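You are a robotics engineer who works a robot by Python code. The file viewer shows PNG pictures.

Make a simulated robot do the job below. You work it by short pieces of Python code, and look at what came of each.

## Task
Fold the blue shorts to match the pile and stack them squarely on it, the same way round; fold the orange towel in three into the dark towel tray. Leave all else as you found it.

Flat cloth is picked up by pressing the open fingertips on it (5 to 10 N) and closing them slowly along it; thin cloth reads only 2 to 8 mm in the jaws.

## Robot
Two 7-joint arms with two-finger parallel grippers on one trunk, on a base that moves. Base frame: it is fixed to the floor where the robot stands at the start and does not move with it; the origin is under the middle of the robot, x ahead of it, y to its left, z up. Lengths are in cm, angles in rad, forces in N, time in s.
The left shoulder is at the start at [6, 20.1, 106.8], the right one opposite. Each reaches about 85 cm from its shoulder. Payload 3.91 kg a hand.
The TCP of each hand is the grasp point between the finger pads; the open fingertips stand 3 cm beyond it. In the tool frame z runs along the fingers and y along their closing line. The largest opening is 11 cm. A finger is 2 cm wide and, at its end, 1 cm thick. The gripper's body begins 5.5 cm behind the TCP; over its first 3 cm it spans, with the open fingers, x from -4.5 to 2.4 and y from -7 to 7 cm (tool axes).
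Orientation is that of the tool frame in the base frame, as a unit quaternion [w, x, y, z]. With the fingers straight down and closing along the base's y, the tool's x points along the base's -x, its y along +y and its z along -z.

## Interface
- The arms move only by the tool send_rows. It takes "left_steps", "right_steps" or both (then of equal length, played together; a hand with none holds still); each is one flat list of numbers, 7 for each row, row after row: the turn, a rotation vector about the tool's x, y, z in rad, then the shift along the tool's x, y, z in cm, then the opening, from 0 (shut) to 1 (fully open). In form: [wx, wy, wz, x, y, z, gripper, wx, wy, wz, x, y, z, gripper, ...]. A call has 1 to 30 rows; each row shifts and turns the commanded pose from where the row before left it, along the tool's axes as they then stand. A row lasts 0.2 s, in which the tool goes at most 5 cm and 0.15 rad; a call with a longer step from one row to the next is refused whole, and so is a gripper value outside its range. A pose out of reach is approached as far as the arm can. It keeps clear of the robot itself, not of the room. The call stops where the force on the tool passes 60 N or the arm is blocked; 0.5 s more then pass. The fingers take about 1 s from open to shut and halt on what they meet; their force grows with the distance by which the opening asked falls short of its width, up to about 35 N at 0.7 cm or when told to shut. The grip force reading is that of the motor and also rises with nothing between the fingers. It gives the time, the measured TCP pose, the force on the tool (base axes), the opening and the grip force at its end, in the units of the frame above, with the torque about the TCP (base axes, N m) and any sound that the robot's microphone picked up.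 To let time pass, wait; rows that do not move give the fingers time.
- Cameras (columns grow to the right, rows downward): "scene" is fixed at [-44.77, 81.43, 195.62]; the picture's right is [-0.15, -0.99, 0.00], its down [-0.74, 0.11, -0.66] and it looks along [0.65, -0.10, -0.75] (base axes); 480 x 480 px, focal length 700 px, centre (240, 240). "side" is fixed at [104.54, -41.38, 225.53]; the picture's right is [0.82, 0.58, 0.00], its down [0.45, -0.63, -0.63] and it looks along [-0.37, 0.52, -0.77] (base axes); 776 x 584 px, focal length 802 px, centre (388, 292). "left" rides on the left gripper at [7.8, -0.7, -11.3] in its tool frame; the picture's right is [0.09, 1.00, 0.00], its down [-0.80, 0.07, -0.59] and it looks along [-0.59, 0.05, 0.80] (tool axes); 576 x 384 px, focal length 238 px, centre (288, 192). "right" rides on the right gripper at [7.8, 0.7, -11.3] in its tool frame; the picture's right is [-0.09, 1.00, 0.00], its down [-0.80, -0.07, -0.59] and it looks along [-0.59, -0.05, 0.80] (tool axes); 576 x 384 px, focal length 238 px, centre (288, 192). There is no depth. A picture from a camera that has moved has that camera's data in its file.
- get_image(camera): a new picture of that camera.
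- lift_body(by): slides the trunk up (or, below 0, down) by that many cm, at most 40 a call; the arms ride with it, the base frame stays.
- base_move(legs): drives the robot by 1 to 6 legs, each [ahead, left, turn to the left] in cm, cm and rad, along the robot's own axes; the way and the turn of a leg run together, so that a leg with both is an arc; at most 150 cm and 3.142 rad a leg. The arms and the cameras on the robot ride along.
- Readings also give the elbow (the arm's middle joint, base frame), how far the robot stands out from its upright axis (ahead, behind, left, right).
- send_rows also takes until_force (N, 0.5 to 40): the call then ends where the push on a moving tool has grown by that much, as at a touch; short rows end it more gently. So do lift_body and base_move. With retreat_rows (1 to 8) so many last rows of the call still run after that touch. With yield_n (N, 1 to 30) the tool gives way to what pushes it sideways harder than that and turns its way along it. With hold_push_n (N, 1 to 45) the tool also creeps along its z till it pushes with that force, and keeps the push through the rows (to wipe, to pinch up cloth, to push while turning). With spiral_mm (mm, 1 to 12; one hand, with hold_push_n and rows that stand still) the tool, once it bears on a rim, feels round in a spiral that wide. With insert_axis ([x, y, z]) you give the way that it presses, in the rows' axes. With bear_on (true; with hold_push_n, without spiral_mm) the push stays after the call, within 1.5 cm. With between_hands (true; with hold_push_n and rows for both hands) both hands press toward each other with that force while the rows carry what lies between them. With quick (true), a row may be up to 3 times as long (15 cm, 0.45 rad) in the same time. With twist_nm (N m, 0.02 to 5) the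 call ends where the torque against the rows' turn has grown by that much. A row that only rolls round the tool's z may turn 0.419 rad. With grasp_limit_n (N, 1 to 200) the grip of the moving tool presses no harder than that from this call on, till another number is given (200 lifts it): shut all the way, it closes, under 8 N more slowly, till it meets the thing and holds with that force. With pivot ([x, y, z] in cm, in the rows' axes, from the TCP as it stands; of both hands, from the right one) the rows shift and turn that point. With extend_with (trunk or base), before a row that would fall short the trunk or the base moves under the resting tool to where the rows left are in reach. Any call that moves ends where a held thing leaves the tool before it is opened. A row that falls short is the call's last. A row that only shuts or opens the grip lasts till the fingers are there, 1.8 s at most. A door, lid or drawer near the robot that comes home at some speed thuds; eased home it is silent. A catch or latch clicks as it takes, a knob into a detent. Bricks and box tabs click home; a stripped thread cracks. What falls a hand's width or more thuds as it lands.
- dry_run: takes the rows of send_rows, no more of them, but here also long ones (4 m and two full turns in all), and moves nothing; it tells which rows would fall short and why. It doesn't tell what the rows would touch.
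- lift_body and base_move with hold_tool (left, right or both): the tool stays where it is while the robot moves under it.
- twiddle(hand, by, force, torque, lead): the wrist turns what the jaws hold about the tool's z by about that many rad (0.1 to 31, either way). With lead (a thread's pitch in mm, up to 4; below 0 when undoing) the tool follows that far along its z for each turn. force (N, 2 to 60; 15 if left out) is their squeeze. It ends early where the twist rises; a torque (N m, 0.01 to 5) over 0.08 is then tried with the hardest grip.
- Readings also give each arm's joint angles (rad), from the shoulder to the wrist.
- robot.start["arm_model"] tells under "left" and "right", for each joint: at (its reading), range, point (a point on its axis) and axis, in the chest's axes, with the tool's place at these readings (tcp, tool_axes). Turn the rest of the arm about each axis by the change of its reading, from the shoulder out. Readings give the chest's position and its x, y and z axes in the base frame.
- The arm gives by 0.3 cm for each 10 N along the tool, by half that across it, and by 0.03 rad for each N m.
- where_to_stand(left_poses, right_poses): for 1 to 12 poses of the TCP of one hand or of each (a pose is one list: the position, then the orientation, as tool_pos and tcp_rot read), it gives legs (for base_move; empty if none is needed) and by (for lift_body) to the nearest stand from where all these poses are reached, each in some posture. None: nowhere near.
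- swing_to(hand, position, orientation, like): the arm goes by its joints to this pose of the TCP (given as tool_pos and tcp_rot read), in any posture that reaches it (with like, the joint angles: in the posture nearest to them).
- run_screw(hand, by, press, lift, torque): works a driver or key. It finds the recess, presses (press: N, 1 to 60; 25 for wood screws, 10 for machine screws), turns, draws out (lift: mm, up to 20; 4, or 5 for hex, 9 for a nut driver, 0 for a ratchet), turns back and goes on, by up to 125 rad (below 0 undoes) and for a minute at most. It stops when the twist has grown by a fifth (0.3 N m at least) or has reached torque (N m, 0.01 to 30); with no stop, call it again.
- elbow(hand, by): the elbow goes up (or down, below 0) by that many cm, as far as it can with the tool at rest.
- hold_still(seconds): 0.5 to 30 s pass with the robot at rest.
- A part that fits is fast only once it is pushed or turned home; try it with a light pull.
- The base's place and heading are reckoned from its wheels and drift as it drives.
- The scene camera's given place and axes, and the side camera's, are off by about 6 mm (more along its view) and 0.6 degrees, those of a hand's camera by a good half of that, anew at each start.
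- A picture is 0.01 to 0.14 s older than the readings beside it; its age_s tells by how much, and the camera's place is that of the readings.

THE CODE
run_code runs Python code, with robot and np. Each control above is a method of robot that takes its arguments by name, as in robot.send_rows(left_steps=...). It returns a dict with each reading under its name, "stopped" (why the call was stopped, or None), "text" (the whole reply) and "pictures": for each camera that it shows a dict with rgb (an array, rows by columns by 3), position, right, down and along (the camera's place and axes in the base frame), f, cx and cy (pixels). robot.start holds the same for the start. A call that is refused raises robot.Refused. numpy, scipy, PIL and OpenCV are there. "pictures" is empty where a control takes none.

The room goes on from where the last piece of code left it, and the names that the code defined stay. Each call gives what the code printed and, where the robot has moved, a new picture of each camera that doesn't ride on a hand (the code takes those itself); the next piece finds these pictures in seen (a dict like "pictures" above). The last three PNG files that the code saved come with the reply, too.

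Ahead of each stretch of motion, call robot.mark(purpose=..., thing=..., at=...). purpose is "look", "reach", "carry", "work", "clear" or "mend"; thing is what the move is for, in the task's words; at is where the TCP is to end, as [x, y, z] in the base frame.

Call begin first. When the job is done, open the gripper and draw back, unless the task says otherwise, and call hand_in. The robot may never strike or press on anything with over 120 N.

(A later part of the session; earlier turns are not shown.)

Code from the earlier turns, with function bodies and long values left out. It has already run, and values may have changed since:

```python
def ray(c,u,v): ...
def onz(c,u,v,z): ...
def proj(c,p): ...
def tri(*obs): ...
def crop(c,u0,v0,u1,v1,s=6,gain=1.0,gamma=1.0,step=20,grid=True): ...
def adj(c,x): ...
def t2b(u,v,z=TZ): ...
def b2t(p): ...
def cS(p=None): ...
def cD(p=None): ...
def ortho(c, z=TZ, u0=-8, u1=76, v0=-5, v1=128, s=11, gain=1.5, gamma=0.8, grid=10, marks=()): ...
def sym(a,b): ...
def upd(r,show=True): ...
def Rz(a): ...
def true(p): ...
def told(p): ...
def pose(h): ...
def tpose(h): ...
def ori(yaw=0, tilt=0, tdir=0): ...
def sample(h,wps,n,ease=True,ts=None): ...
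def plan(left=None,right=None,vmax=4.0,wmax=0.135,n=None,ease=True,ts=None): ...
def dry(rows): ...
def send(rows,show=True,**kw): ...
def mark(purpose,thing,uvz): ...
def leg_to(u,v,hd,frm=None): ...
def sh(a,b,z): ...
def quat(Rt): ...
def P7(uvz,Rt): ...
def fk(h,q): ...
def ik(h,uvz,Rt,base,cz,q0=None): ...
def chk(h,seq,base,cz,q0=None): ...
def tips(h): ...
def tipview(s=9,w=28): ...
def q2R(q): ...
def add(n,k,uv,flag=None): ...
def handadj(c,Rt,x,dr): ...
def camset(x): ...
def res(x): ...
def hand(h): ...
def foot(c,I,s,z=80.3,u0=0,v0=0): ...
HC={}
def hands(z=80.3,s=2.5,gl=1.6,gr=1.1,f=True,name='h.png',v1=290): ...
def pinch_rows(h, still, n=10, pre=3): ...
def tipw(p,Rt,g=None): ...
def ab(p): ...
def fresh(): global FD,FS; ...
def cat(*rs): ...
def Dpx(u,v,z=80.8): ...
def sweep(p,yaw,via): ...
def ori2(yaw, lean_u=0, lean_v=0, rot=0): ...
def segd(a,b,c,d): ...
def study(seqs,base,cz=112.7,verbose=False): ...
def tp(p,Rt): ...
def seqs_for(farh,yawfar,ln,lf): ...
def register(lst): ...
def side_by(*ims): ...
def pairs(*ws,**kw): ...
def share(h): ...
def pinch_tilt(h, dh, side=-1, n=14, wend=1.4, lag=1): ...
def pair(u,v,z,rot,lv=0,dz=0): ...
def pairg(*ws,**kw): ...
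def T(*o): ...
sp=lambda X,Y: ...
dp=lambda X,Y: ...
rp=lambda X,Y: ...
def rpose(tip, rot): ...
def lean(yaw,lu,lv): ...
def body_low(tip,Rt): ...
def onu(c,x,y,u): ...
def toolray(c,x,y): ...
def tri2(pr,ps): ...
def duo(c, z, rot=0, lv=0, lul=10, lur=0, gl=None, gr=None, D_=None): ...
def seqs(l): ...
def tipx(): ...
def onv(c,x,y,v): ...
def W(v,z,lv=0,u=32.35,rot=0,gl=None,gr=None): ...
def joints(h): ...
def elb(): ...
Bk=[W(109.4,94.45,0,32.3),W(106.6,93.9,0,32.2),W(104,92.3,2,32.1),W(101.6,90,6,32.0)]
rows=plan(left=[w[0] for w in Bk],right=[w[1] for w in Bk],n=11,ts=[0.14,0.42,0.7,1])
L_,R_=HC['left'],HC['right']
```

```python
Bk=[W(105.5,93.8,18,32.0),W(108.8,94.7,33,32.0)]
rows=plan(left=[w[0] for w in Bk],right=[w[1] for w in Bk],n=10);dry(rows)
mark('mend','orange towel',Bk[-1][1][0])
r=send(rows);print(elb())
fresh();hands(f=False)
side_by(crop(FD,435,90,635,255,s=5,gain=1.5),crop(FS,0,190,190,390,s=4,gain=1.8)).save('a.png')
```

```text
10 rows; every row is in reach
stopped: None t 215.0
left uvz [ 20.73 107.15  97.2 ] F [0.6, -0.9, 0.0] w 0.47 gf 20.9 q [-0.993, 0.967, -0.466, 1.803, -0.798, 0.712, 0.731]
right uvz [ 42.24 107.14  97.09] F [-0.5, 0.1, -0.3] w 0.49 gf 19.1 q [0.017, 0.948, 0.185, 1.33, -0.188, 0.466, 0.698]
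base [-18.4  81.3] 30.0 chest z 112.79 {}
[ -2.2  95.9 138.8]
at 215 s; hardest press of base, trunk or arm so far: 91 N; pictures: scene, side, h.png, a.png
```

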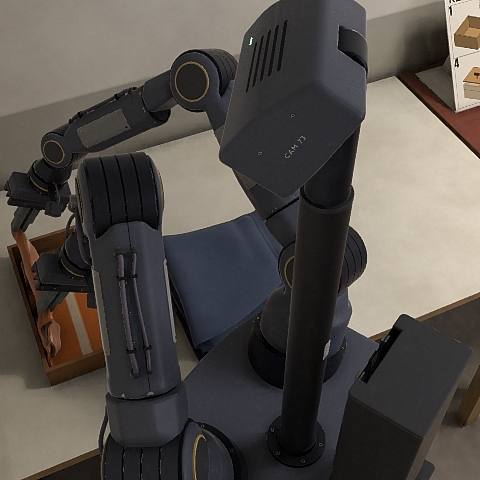

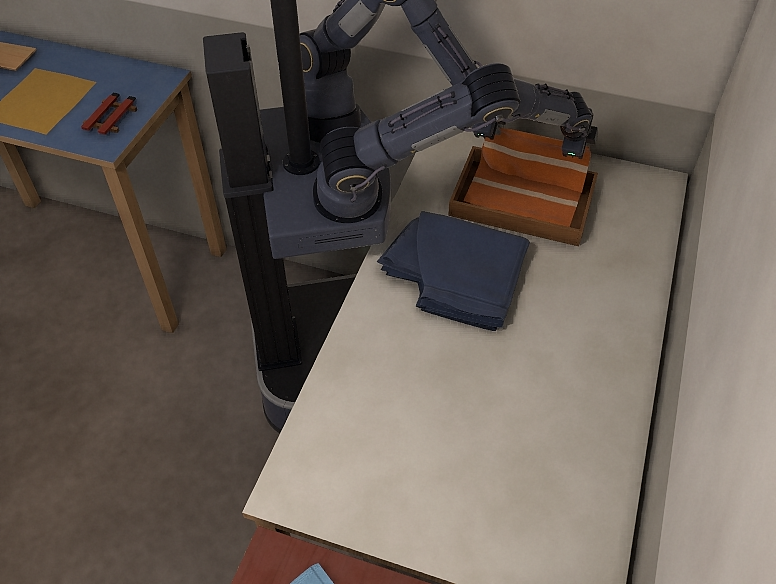

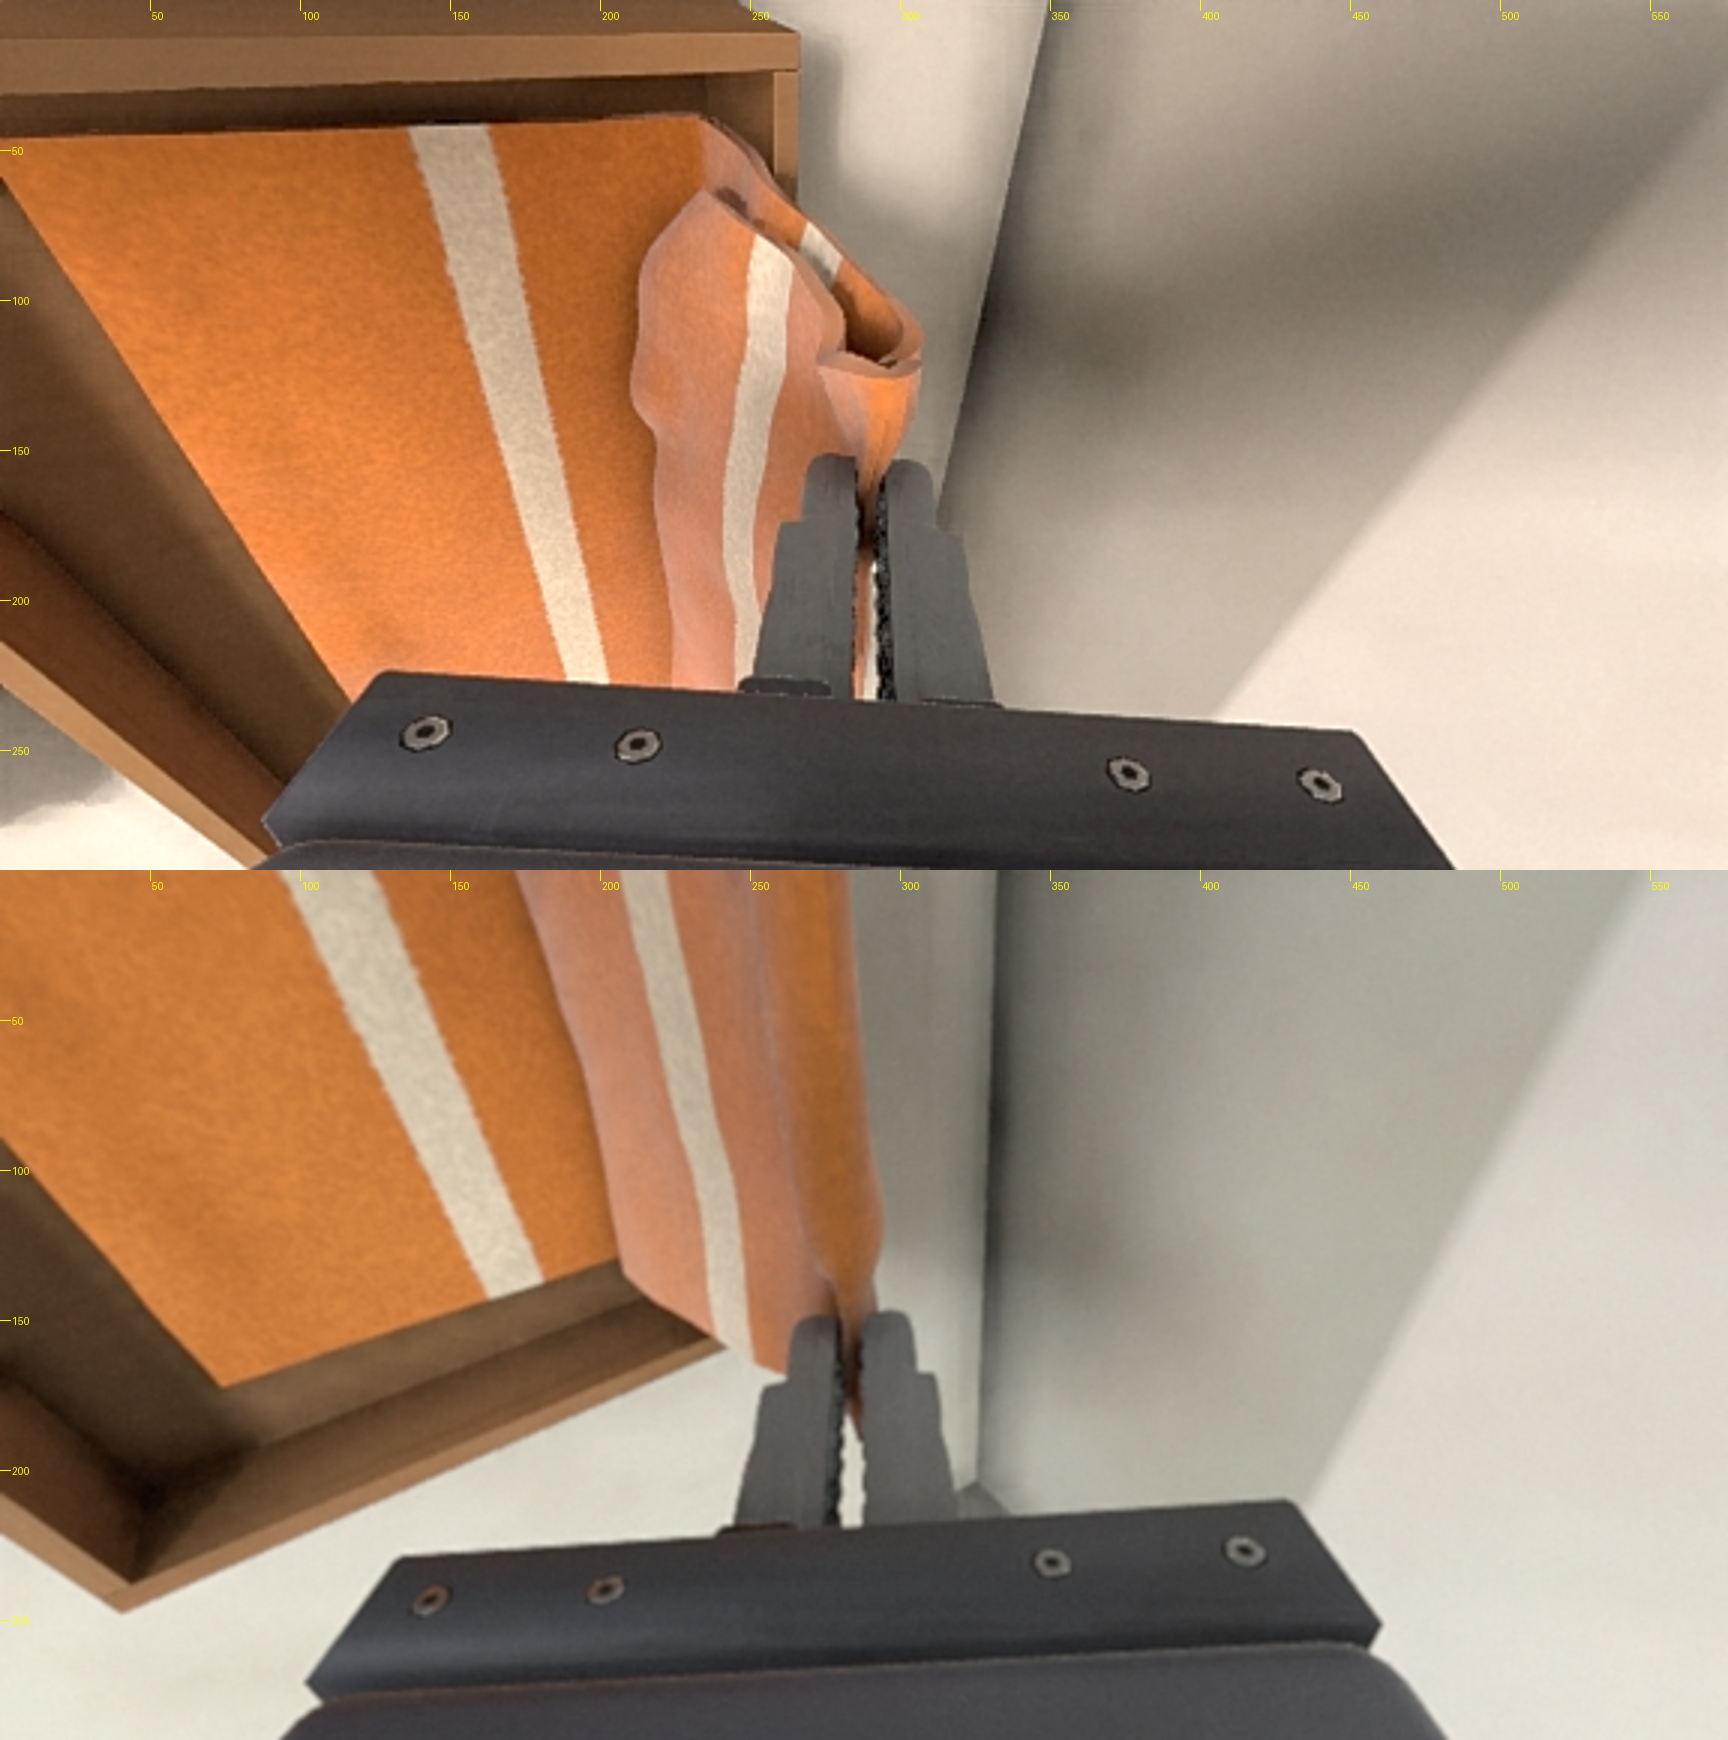

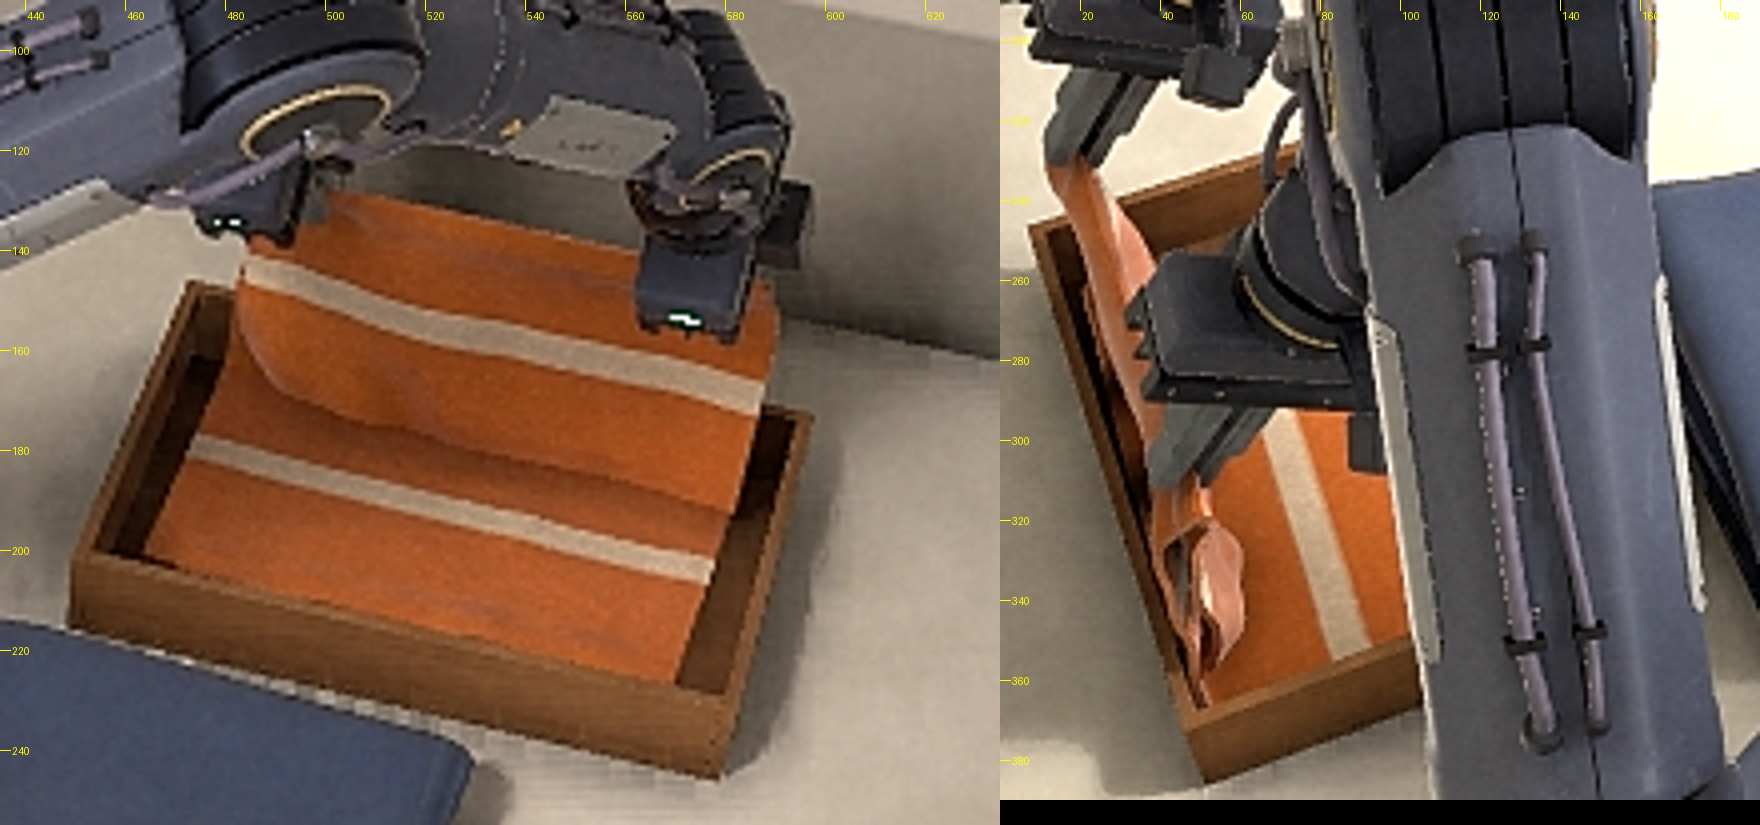

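```python
L_,R_=HC['left'],HC['right']
def edge_tri(c1,pts,c2,poly):
    poly=np.array(poly,float);t=np.linspace(0,len(poly)-1,300);pp=np.c_[np.interp(t,range(len(poly)),poly[:,0]),np.interp(t,range(len(poly)),poly[:,1])]
    for p in pts:
        best=min(((np.abs(np.array(tri((c1,*p),(c2,*q))[1])).sum(),i) for i,q in enumerate(pp)))
        print(p,T((c1,*p),(c2,*pp[best[1]]))[0],round(best[0],1))
poly=[(483,160),(490,167),(500,171.5),(511,174.5),(516,174.5),(522,177.5),(545,183),(563,187.5),(581.5,193)]
edge_tri(L_,[(216,82),(212.5,105),(210,128),(218,145),(218,165),(224,210)],FD,poly)
edge_tri(R_,[(173,2),(192,60),(201,95),(207.5,134)],FD,poly)
print('near corner',T((L_,235,64),(FS,52,358)))
print('panel base',T((L_,233,39),(FS,50,366)))
print([b2t(onz(L_,*p,81.1)).round(1) for p in[(150,42),(233,39)]],b2t(onz(R_,74,172.3,81.1)).round(1))
```

```text
(216, 82) [ 20.1 107.8  83.9] 0.0
(212.5, 105) [ 22.8 107.6  82.6] 0.1
(210, 128) [ 25.1 107.   82.7] 0.2
(218, 145) [ 27.8 107.7  82.1] 0.1
(218, 165) [ 30.8 107.4  81.9] 0.2
(224, 210) [ 39.6 107.3  81.8] 0.1
(173, 2) [ 34.6 107.6  81.7] 0.5
(192, 60) [ 38.8 107.7  81.5] 0.2
(201, 95) [ 41.9 107.4  81.6] 0.5
(207.5, 134) [ 45.7 106.6  82. ] 0.4
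near corner (array([ 19.5, 110.4,  82.3]), [(np.float64(0.8), np.float64(0.9)), (np.float64(0.4), np.float64(0.3))])
panel base (array([ 17.9, 110.9,  81.8]), [(np.float64(4.8), np.float64(4.5)), (np.float64(2.4), np.float64(1.3))])
[array([ 17.5, 103.9,  81.1]), array([ 17.7, 110.8,  81.1])] [45.1 94.3 81.1]
at 215 s; hardest press of base, trunk or arm so far: 91 N; pictures: none, as the robot has not moved
```

```python
Bk=[W(110.0,95.7,28,32.0)]
rows=plan(left=[w[0] for w in Bk],right=[w[1] for w in Bk],n=3)
r=send(rows);print(elb())
fresh();hands(f=False)
side_by(crop(FD,435,90,635,255,s=5,gain=1.5),crop(FS,0,190,190,390,s=4,gain=1.8)).save('a.png')
```

```text
stopped: None t 216.3
left uvz [ 20.81 108.64  98.34] F [0.4, -0.8, 0.4] w 0.47 gf 21.4 q [-0.901, 0.876, -0.426, 1.81, -0.766, 0.689, 0.616]
right uvz [ 42.33 108.59  98.35] F [-0.7, 0.6, 0.0] w 0.5 gf 19.3 q [-0.089, 0.967, 0.103, 1.23, -0.216, 0.592, 0.778]
base [-18.4  81.3] 30.0 chest z 112.79 {}
[ -3.2  99.6 140.1]
at 217 s; hardest press of base, trunk or arm so far: 91 N; pictures: scene, side, h.png, a.png
```

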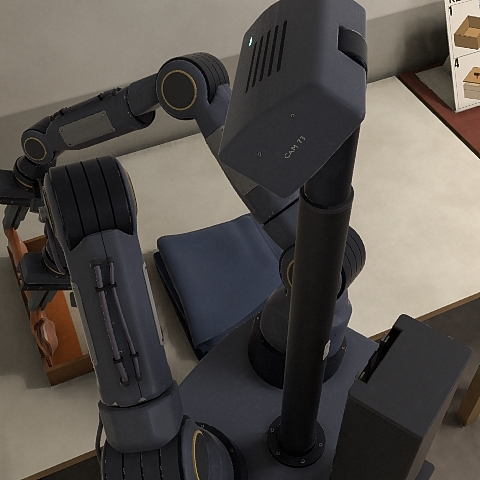

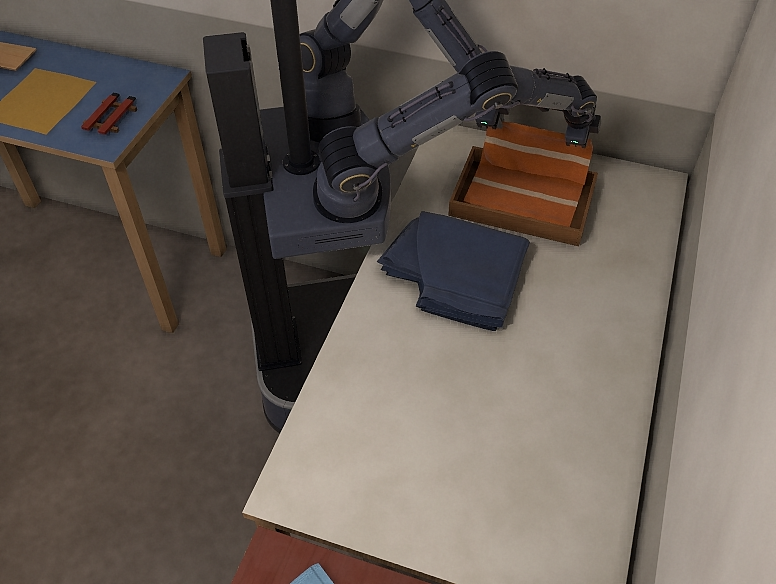

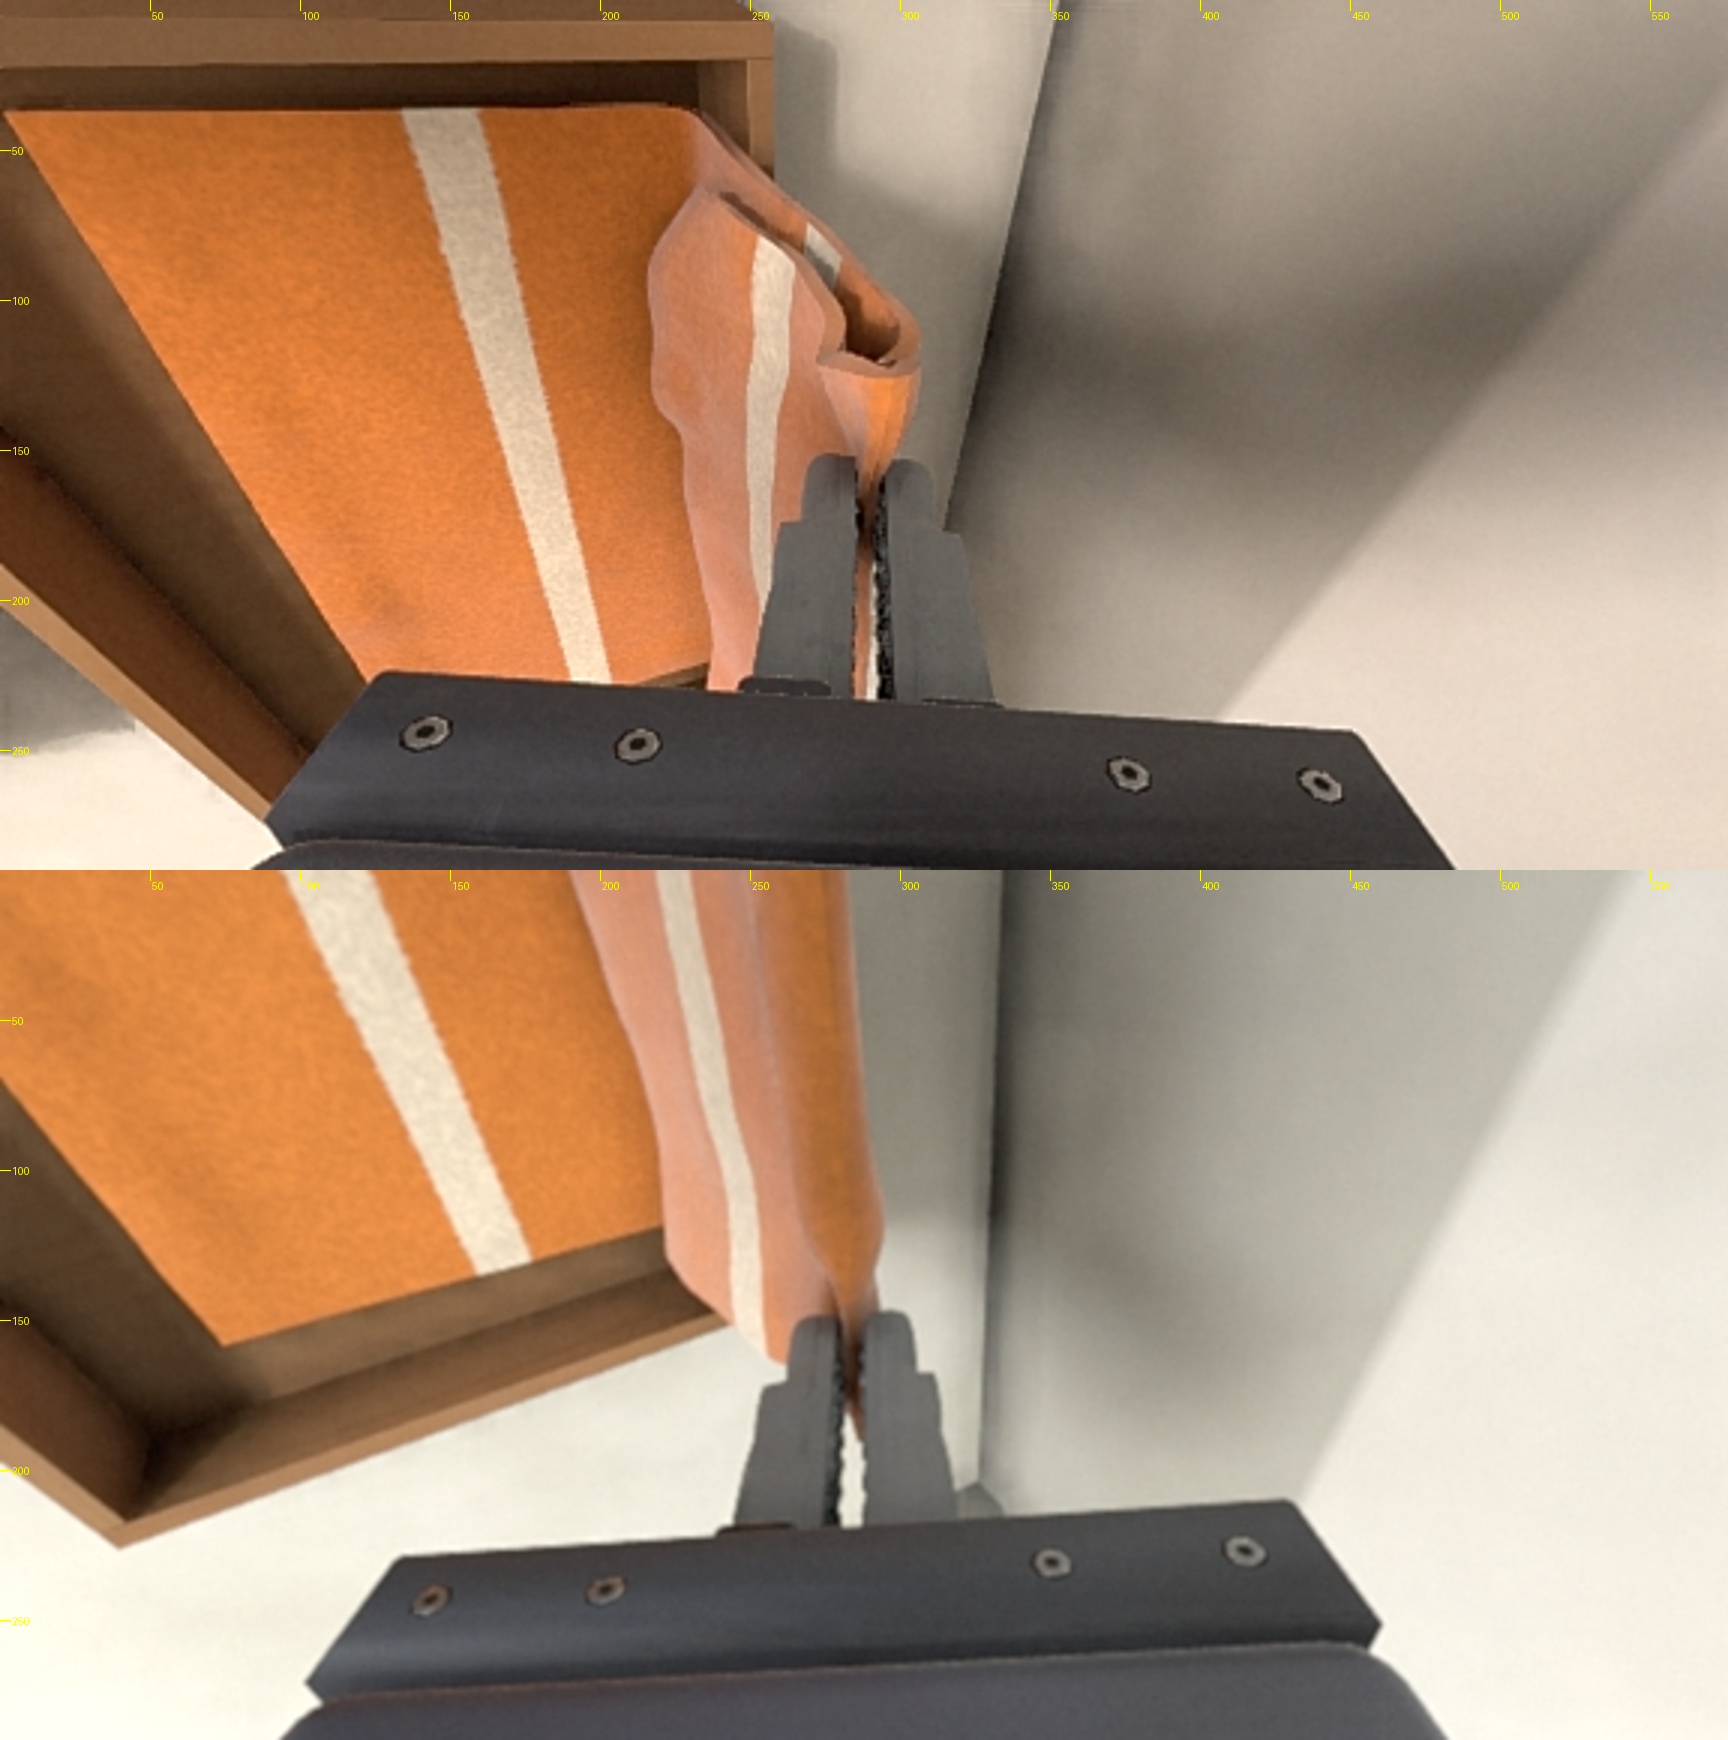

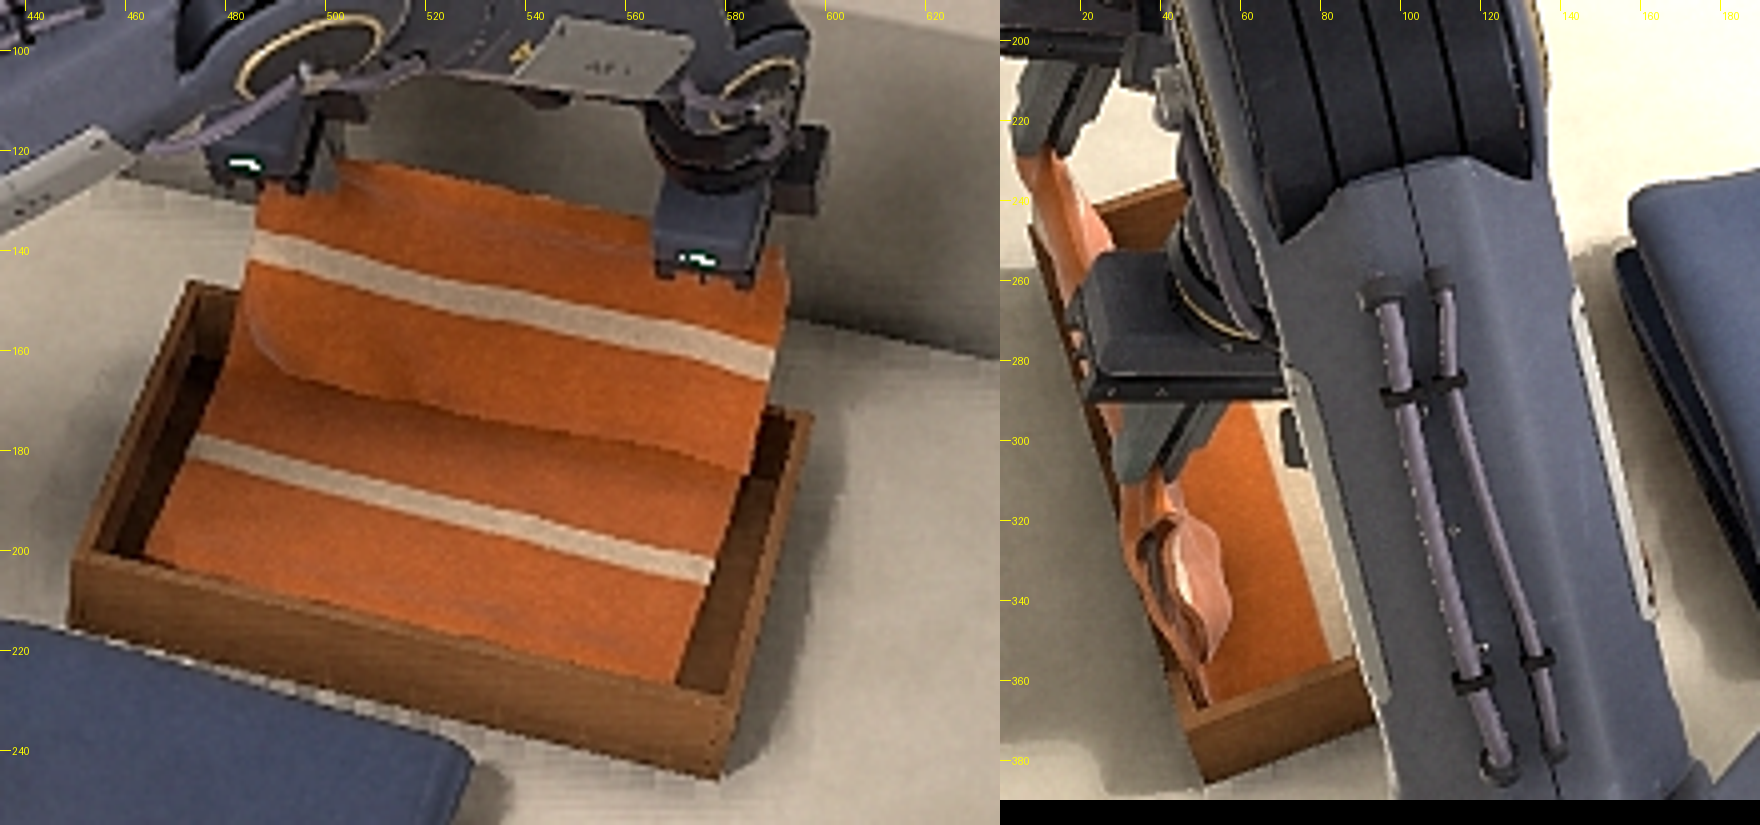

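```python
L_,R_=HC['left'],HC['right']
poly=[(484,156),(492,164),(503,167),(513,170),(520,170),(545,175),(563,179),(584.5,184.5)]
edge_tri(L_,[(217,85),(217,105),(218,130),(228,147),(229,170),(236,205)],FD,poly)
edge_tri(R_,[(191,2),(210,55),(220,95),(221.5,127)],FD,poly)
```

```text
(217, 85) [ 20.6 108.3  84.5] 0.1
(217, 105) [ 23.  108.2  83.5] 0.1
(218, 130) [ 25.8 108.   83.5] 0.0
(228, 147) [ 28.7 109.   82.8] 0.0
(229, 170) [ 31.9 108.6  83.3] 0.1
(236, 205) [ 39.3 109.1  83. ] 0.1
(191, 2) [ 34.9 109.1  83. ] 0.2
(210, 55) [ 38.9 109.5  82.6] 0.6
(220, 95) [ 42.6 109.4  82.6] 0.2
(221.5, 127) [ 45.7 108.4  83.3] 0.2
at 217 s; hardest press of base, trunk or arm so far: 91 N; pictures: none, as the robot has not moved
```

```python
Bk=[W(110.1,93.8,28,32.0),W(107.3,93.9,13,32.0),W(104.2,92.8,4,31.95),W(101.5,90.4,4,31.9)]
rows=plan(left=[w[0] for w in Bk],right=[w[1] for w in Bk],n=15,ts=[0.24,0.52,0.77,1]);dry(rows)
mark('work','orange towel',W(95.5,83.7,24,31.8)[1][0])
r=send(rows);print(elb())
fresh();hands(f=False);L_,R_=HC['left'],HC['right']
side_by(crop(L_,265,45,405,130,s=8,gain=1.7,step=10),crop(R_,260,105,380,160,s=7,gain=1.7,step=10)).save('b.png')
side_by(crop(FD,435,90,635,255,s=5,gain=1.5),crop(FS,0,190,190,390,s=4,gain=1.8)).save('a.png')
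```

```text
15 rows; every row is in reach
stopped: None t 220.7
left uvz [ 20.59 101.31  93.31] F [-0.4, 0.0, 0.0] w 0.45 gf 22.1 q [-0.665, 0.885, -0.157, 1.826, -0.525, 0.506, 0.469]
right uvz [ 42.17 101.33  93.44] F [-0.5, 0.7, -0.2] w 0.43 gf 19.9 q [-0.202, 1.03, -0.108, 1.206, -0.389, 0.845, 0.904]
base [-18.4  81.3] 30.0 chest z 112.84 {}
[ -1.3 105.2 138.5]
at 221 s; hardest press of base, trunk or arm so far: 91 N; pictures: scene, side, h.png, b.png, a.png
```

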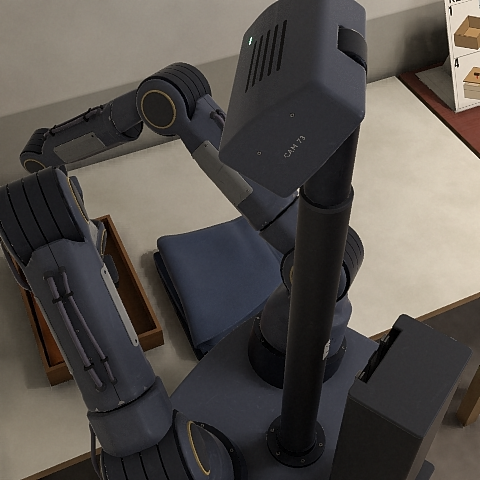

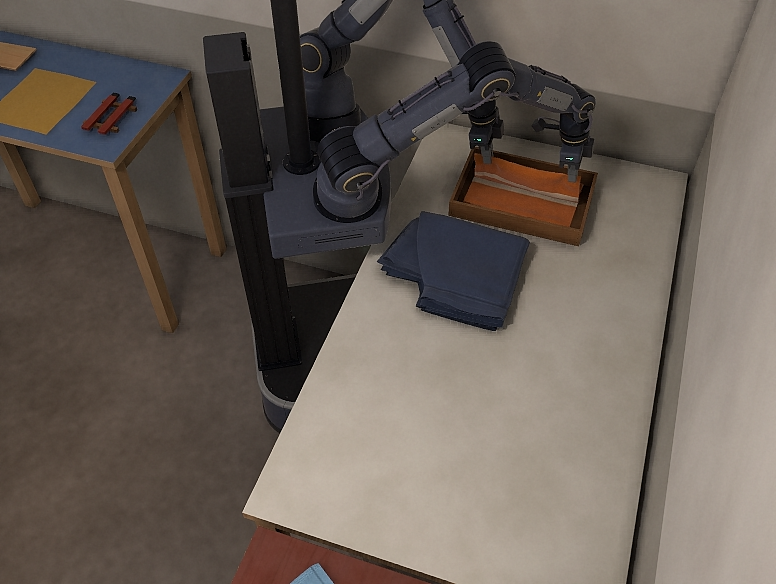

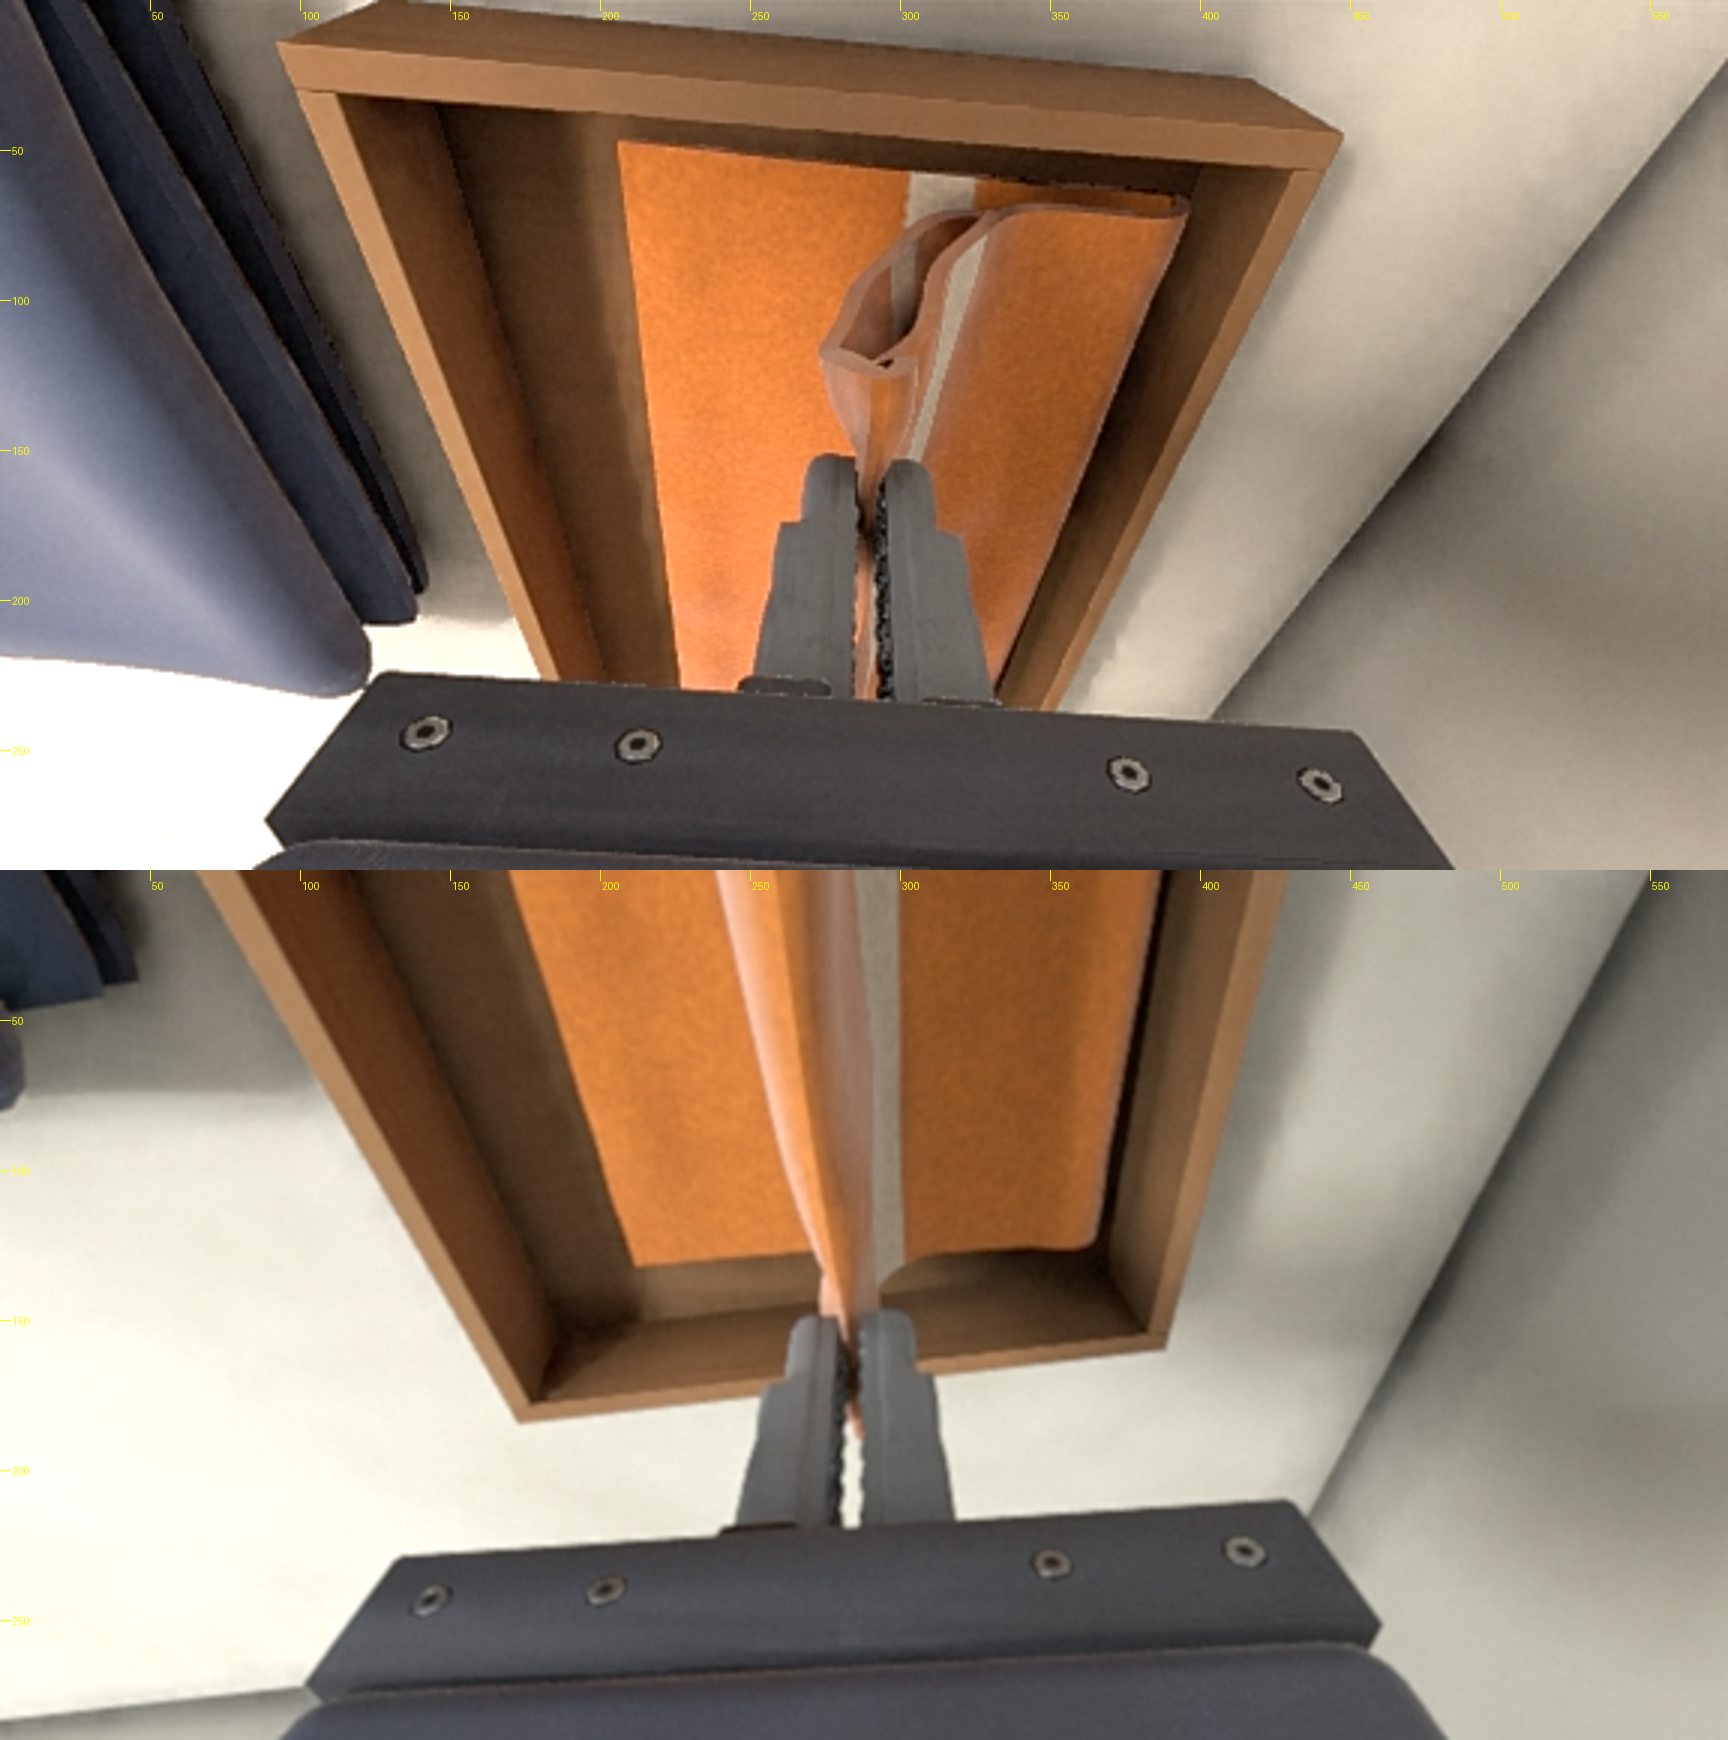

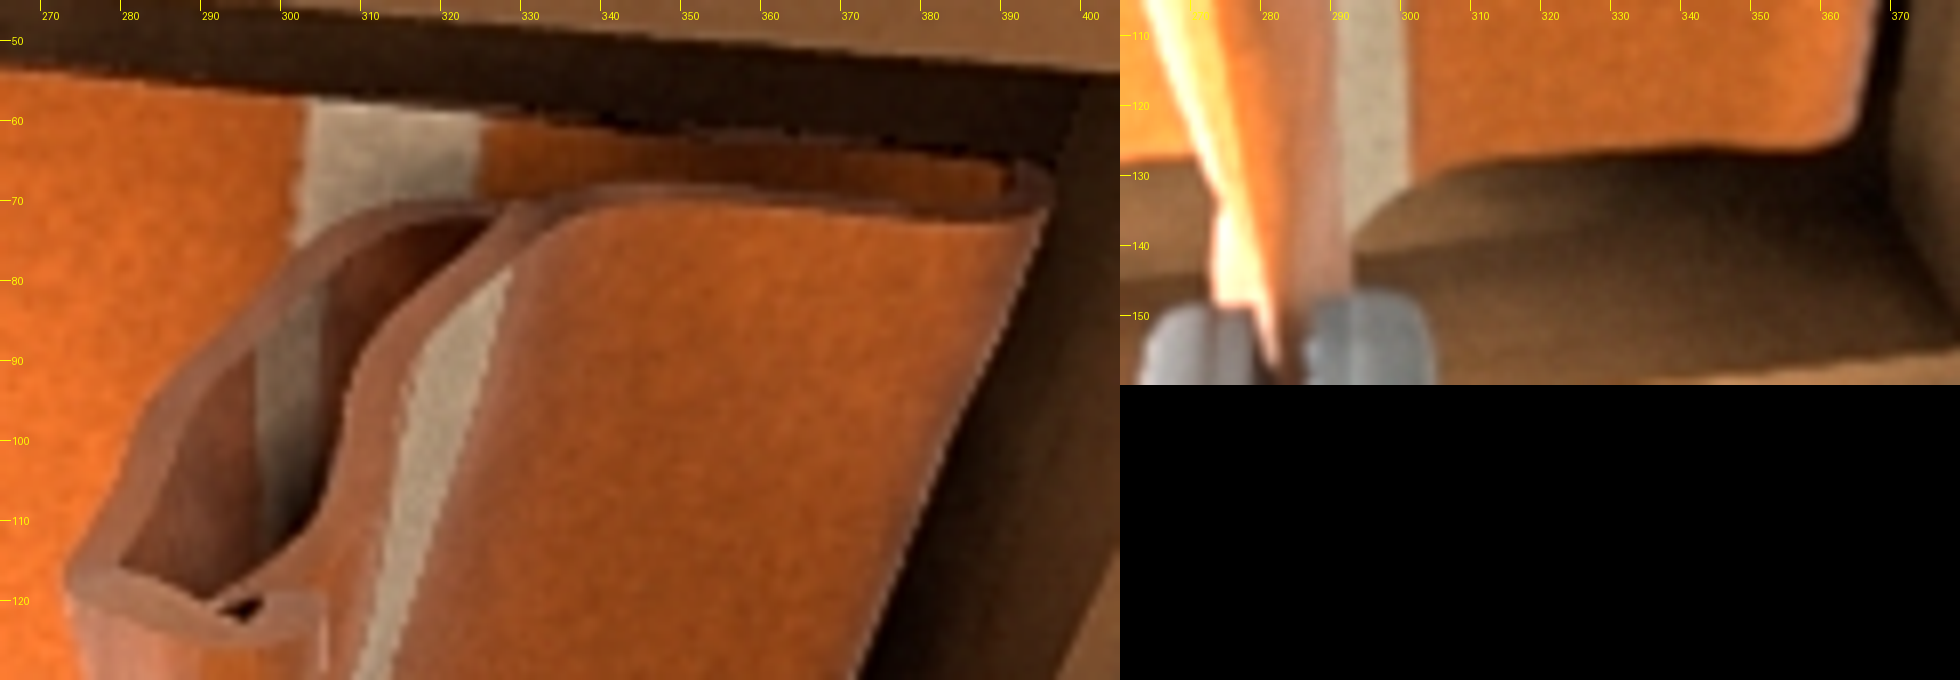

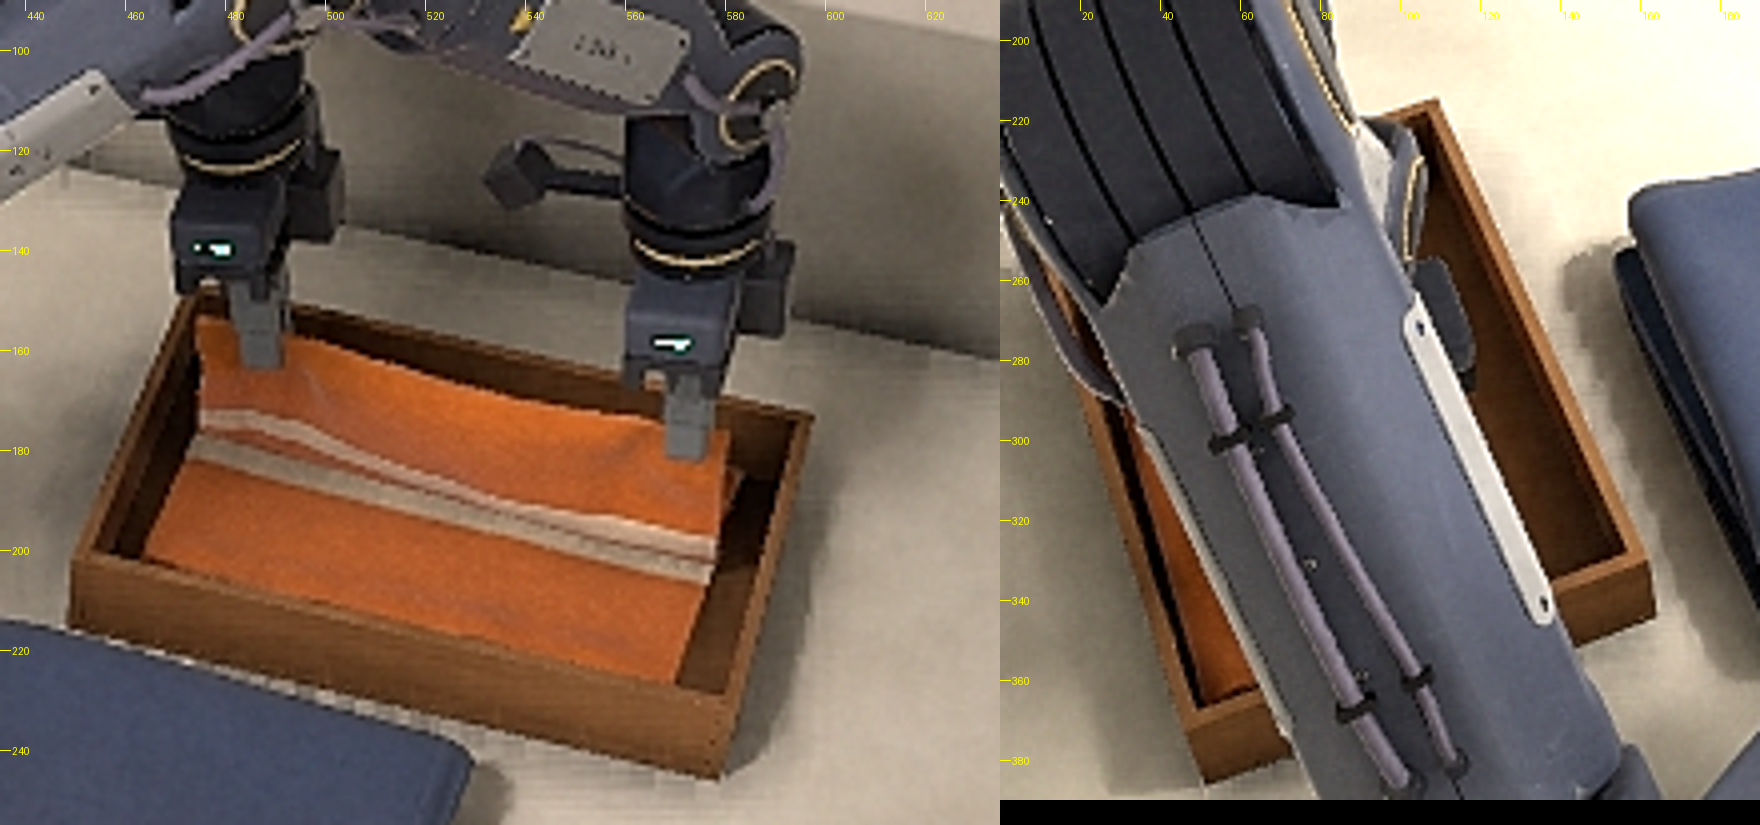

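```python
Bk=[W(98.6,87,13,31.8),W(96.1,83.2,25,31.7)]
rows=plan(left=[w[0] for w in Bk],right=[w[1] for w in Bk],n=9);dry(rows)
mark('work','orange towel',Bk[-1][1][0])
r=send(rows);print(elb())
fresh();hands(f=False);L_,R_=HC['left'],HC['right']
side_by(crop(FD,435,90,635,255,s=5,gain=1.5),crop(FS,0,190,190,390,s=4,gain=1.8)).save('a.png')
```

```text
9 rows; every row is in reach
stopped: None t 223.2
left uvz [20.52 94.87 85.88] F [0.3, -0.7, 0.2] w 0.45 gf 21.6 q [-1.119, 1.299, -0.387, 1.677, -0.579, 0.569, 0.873]
right uvz [42.06 94.83 85.9 ] F [-0.2, 0.6, -0.1] w 0.41 gf 20.2 q [0.244, 0.99, 0.148, 1.532, -0.323, 0.295, 0.602]
base [-18.4  81.3] 30.0 chest z 112.84 {}
[  1.5  87.6 131.4]
at 223 s; hardest press of base, trunk or arm so far: 91 N; pictures: scene, side, h.png, a.png
```

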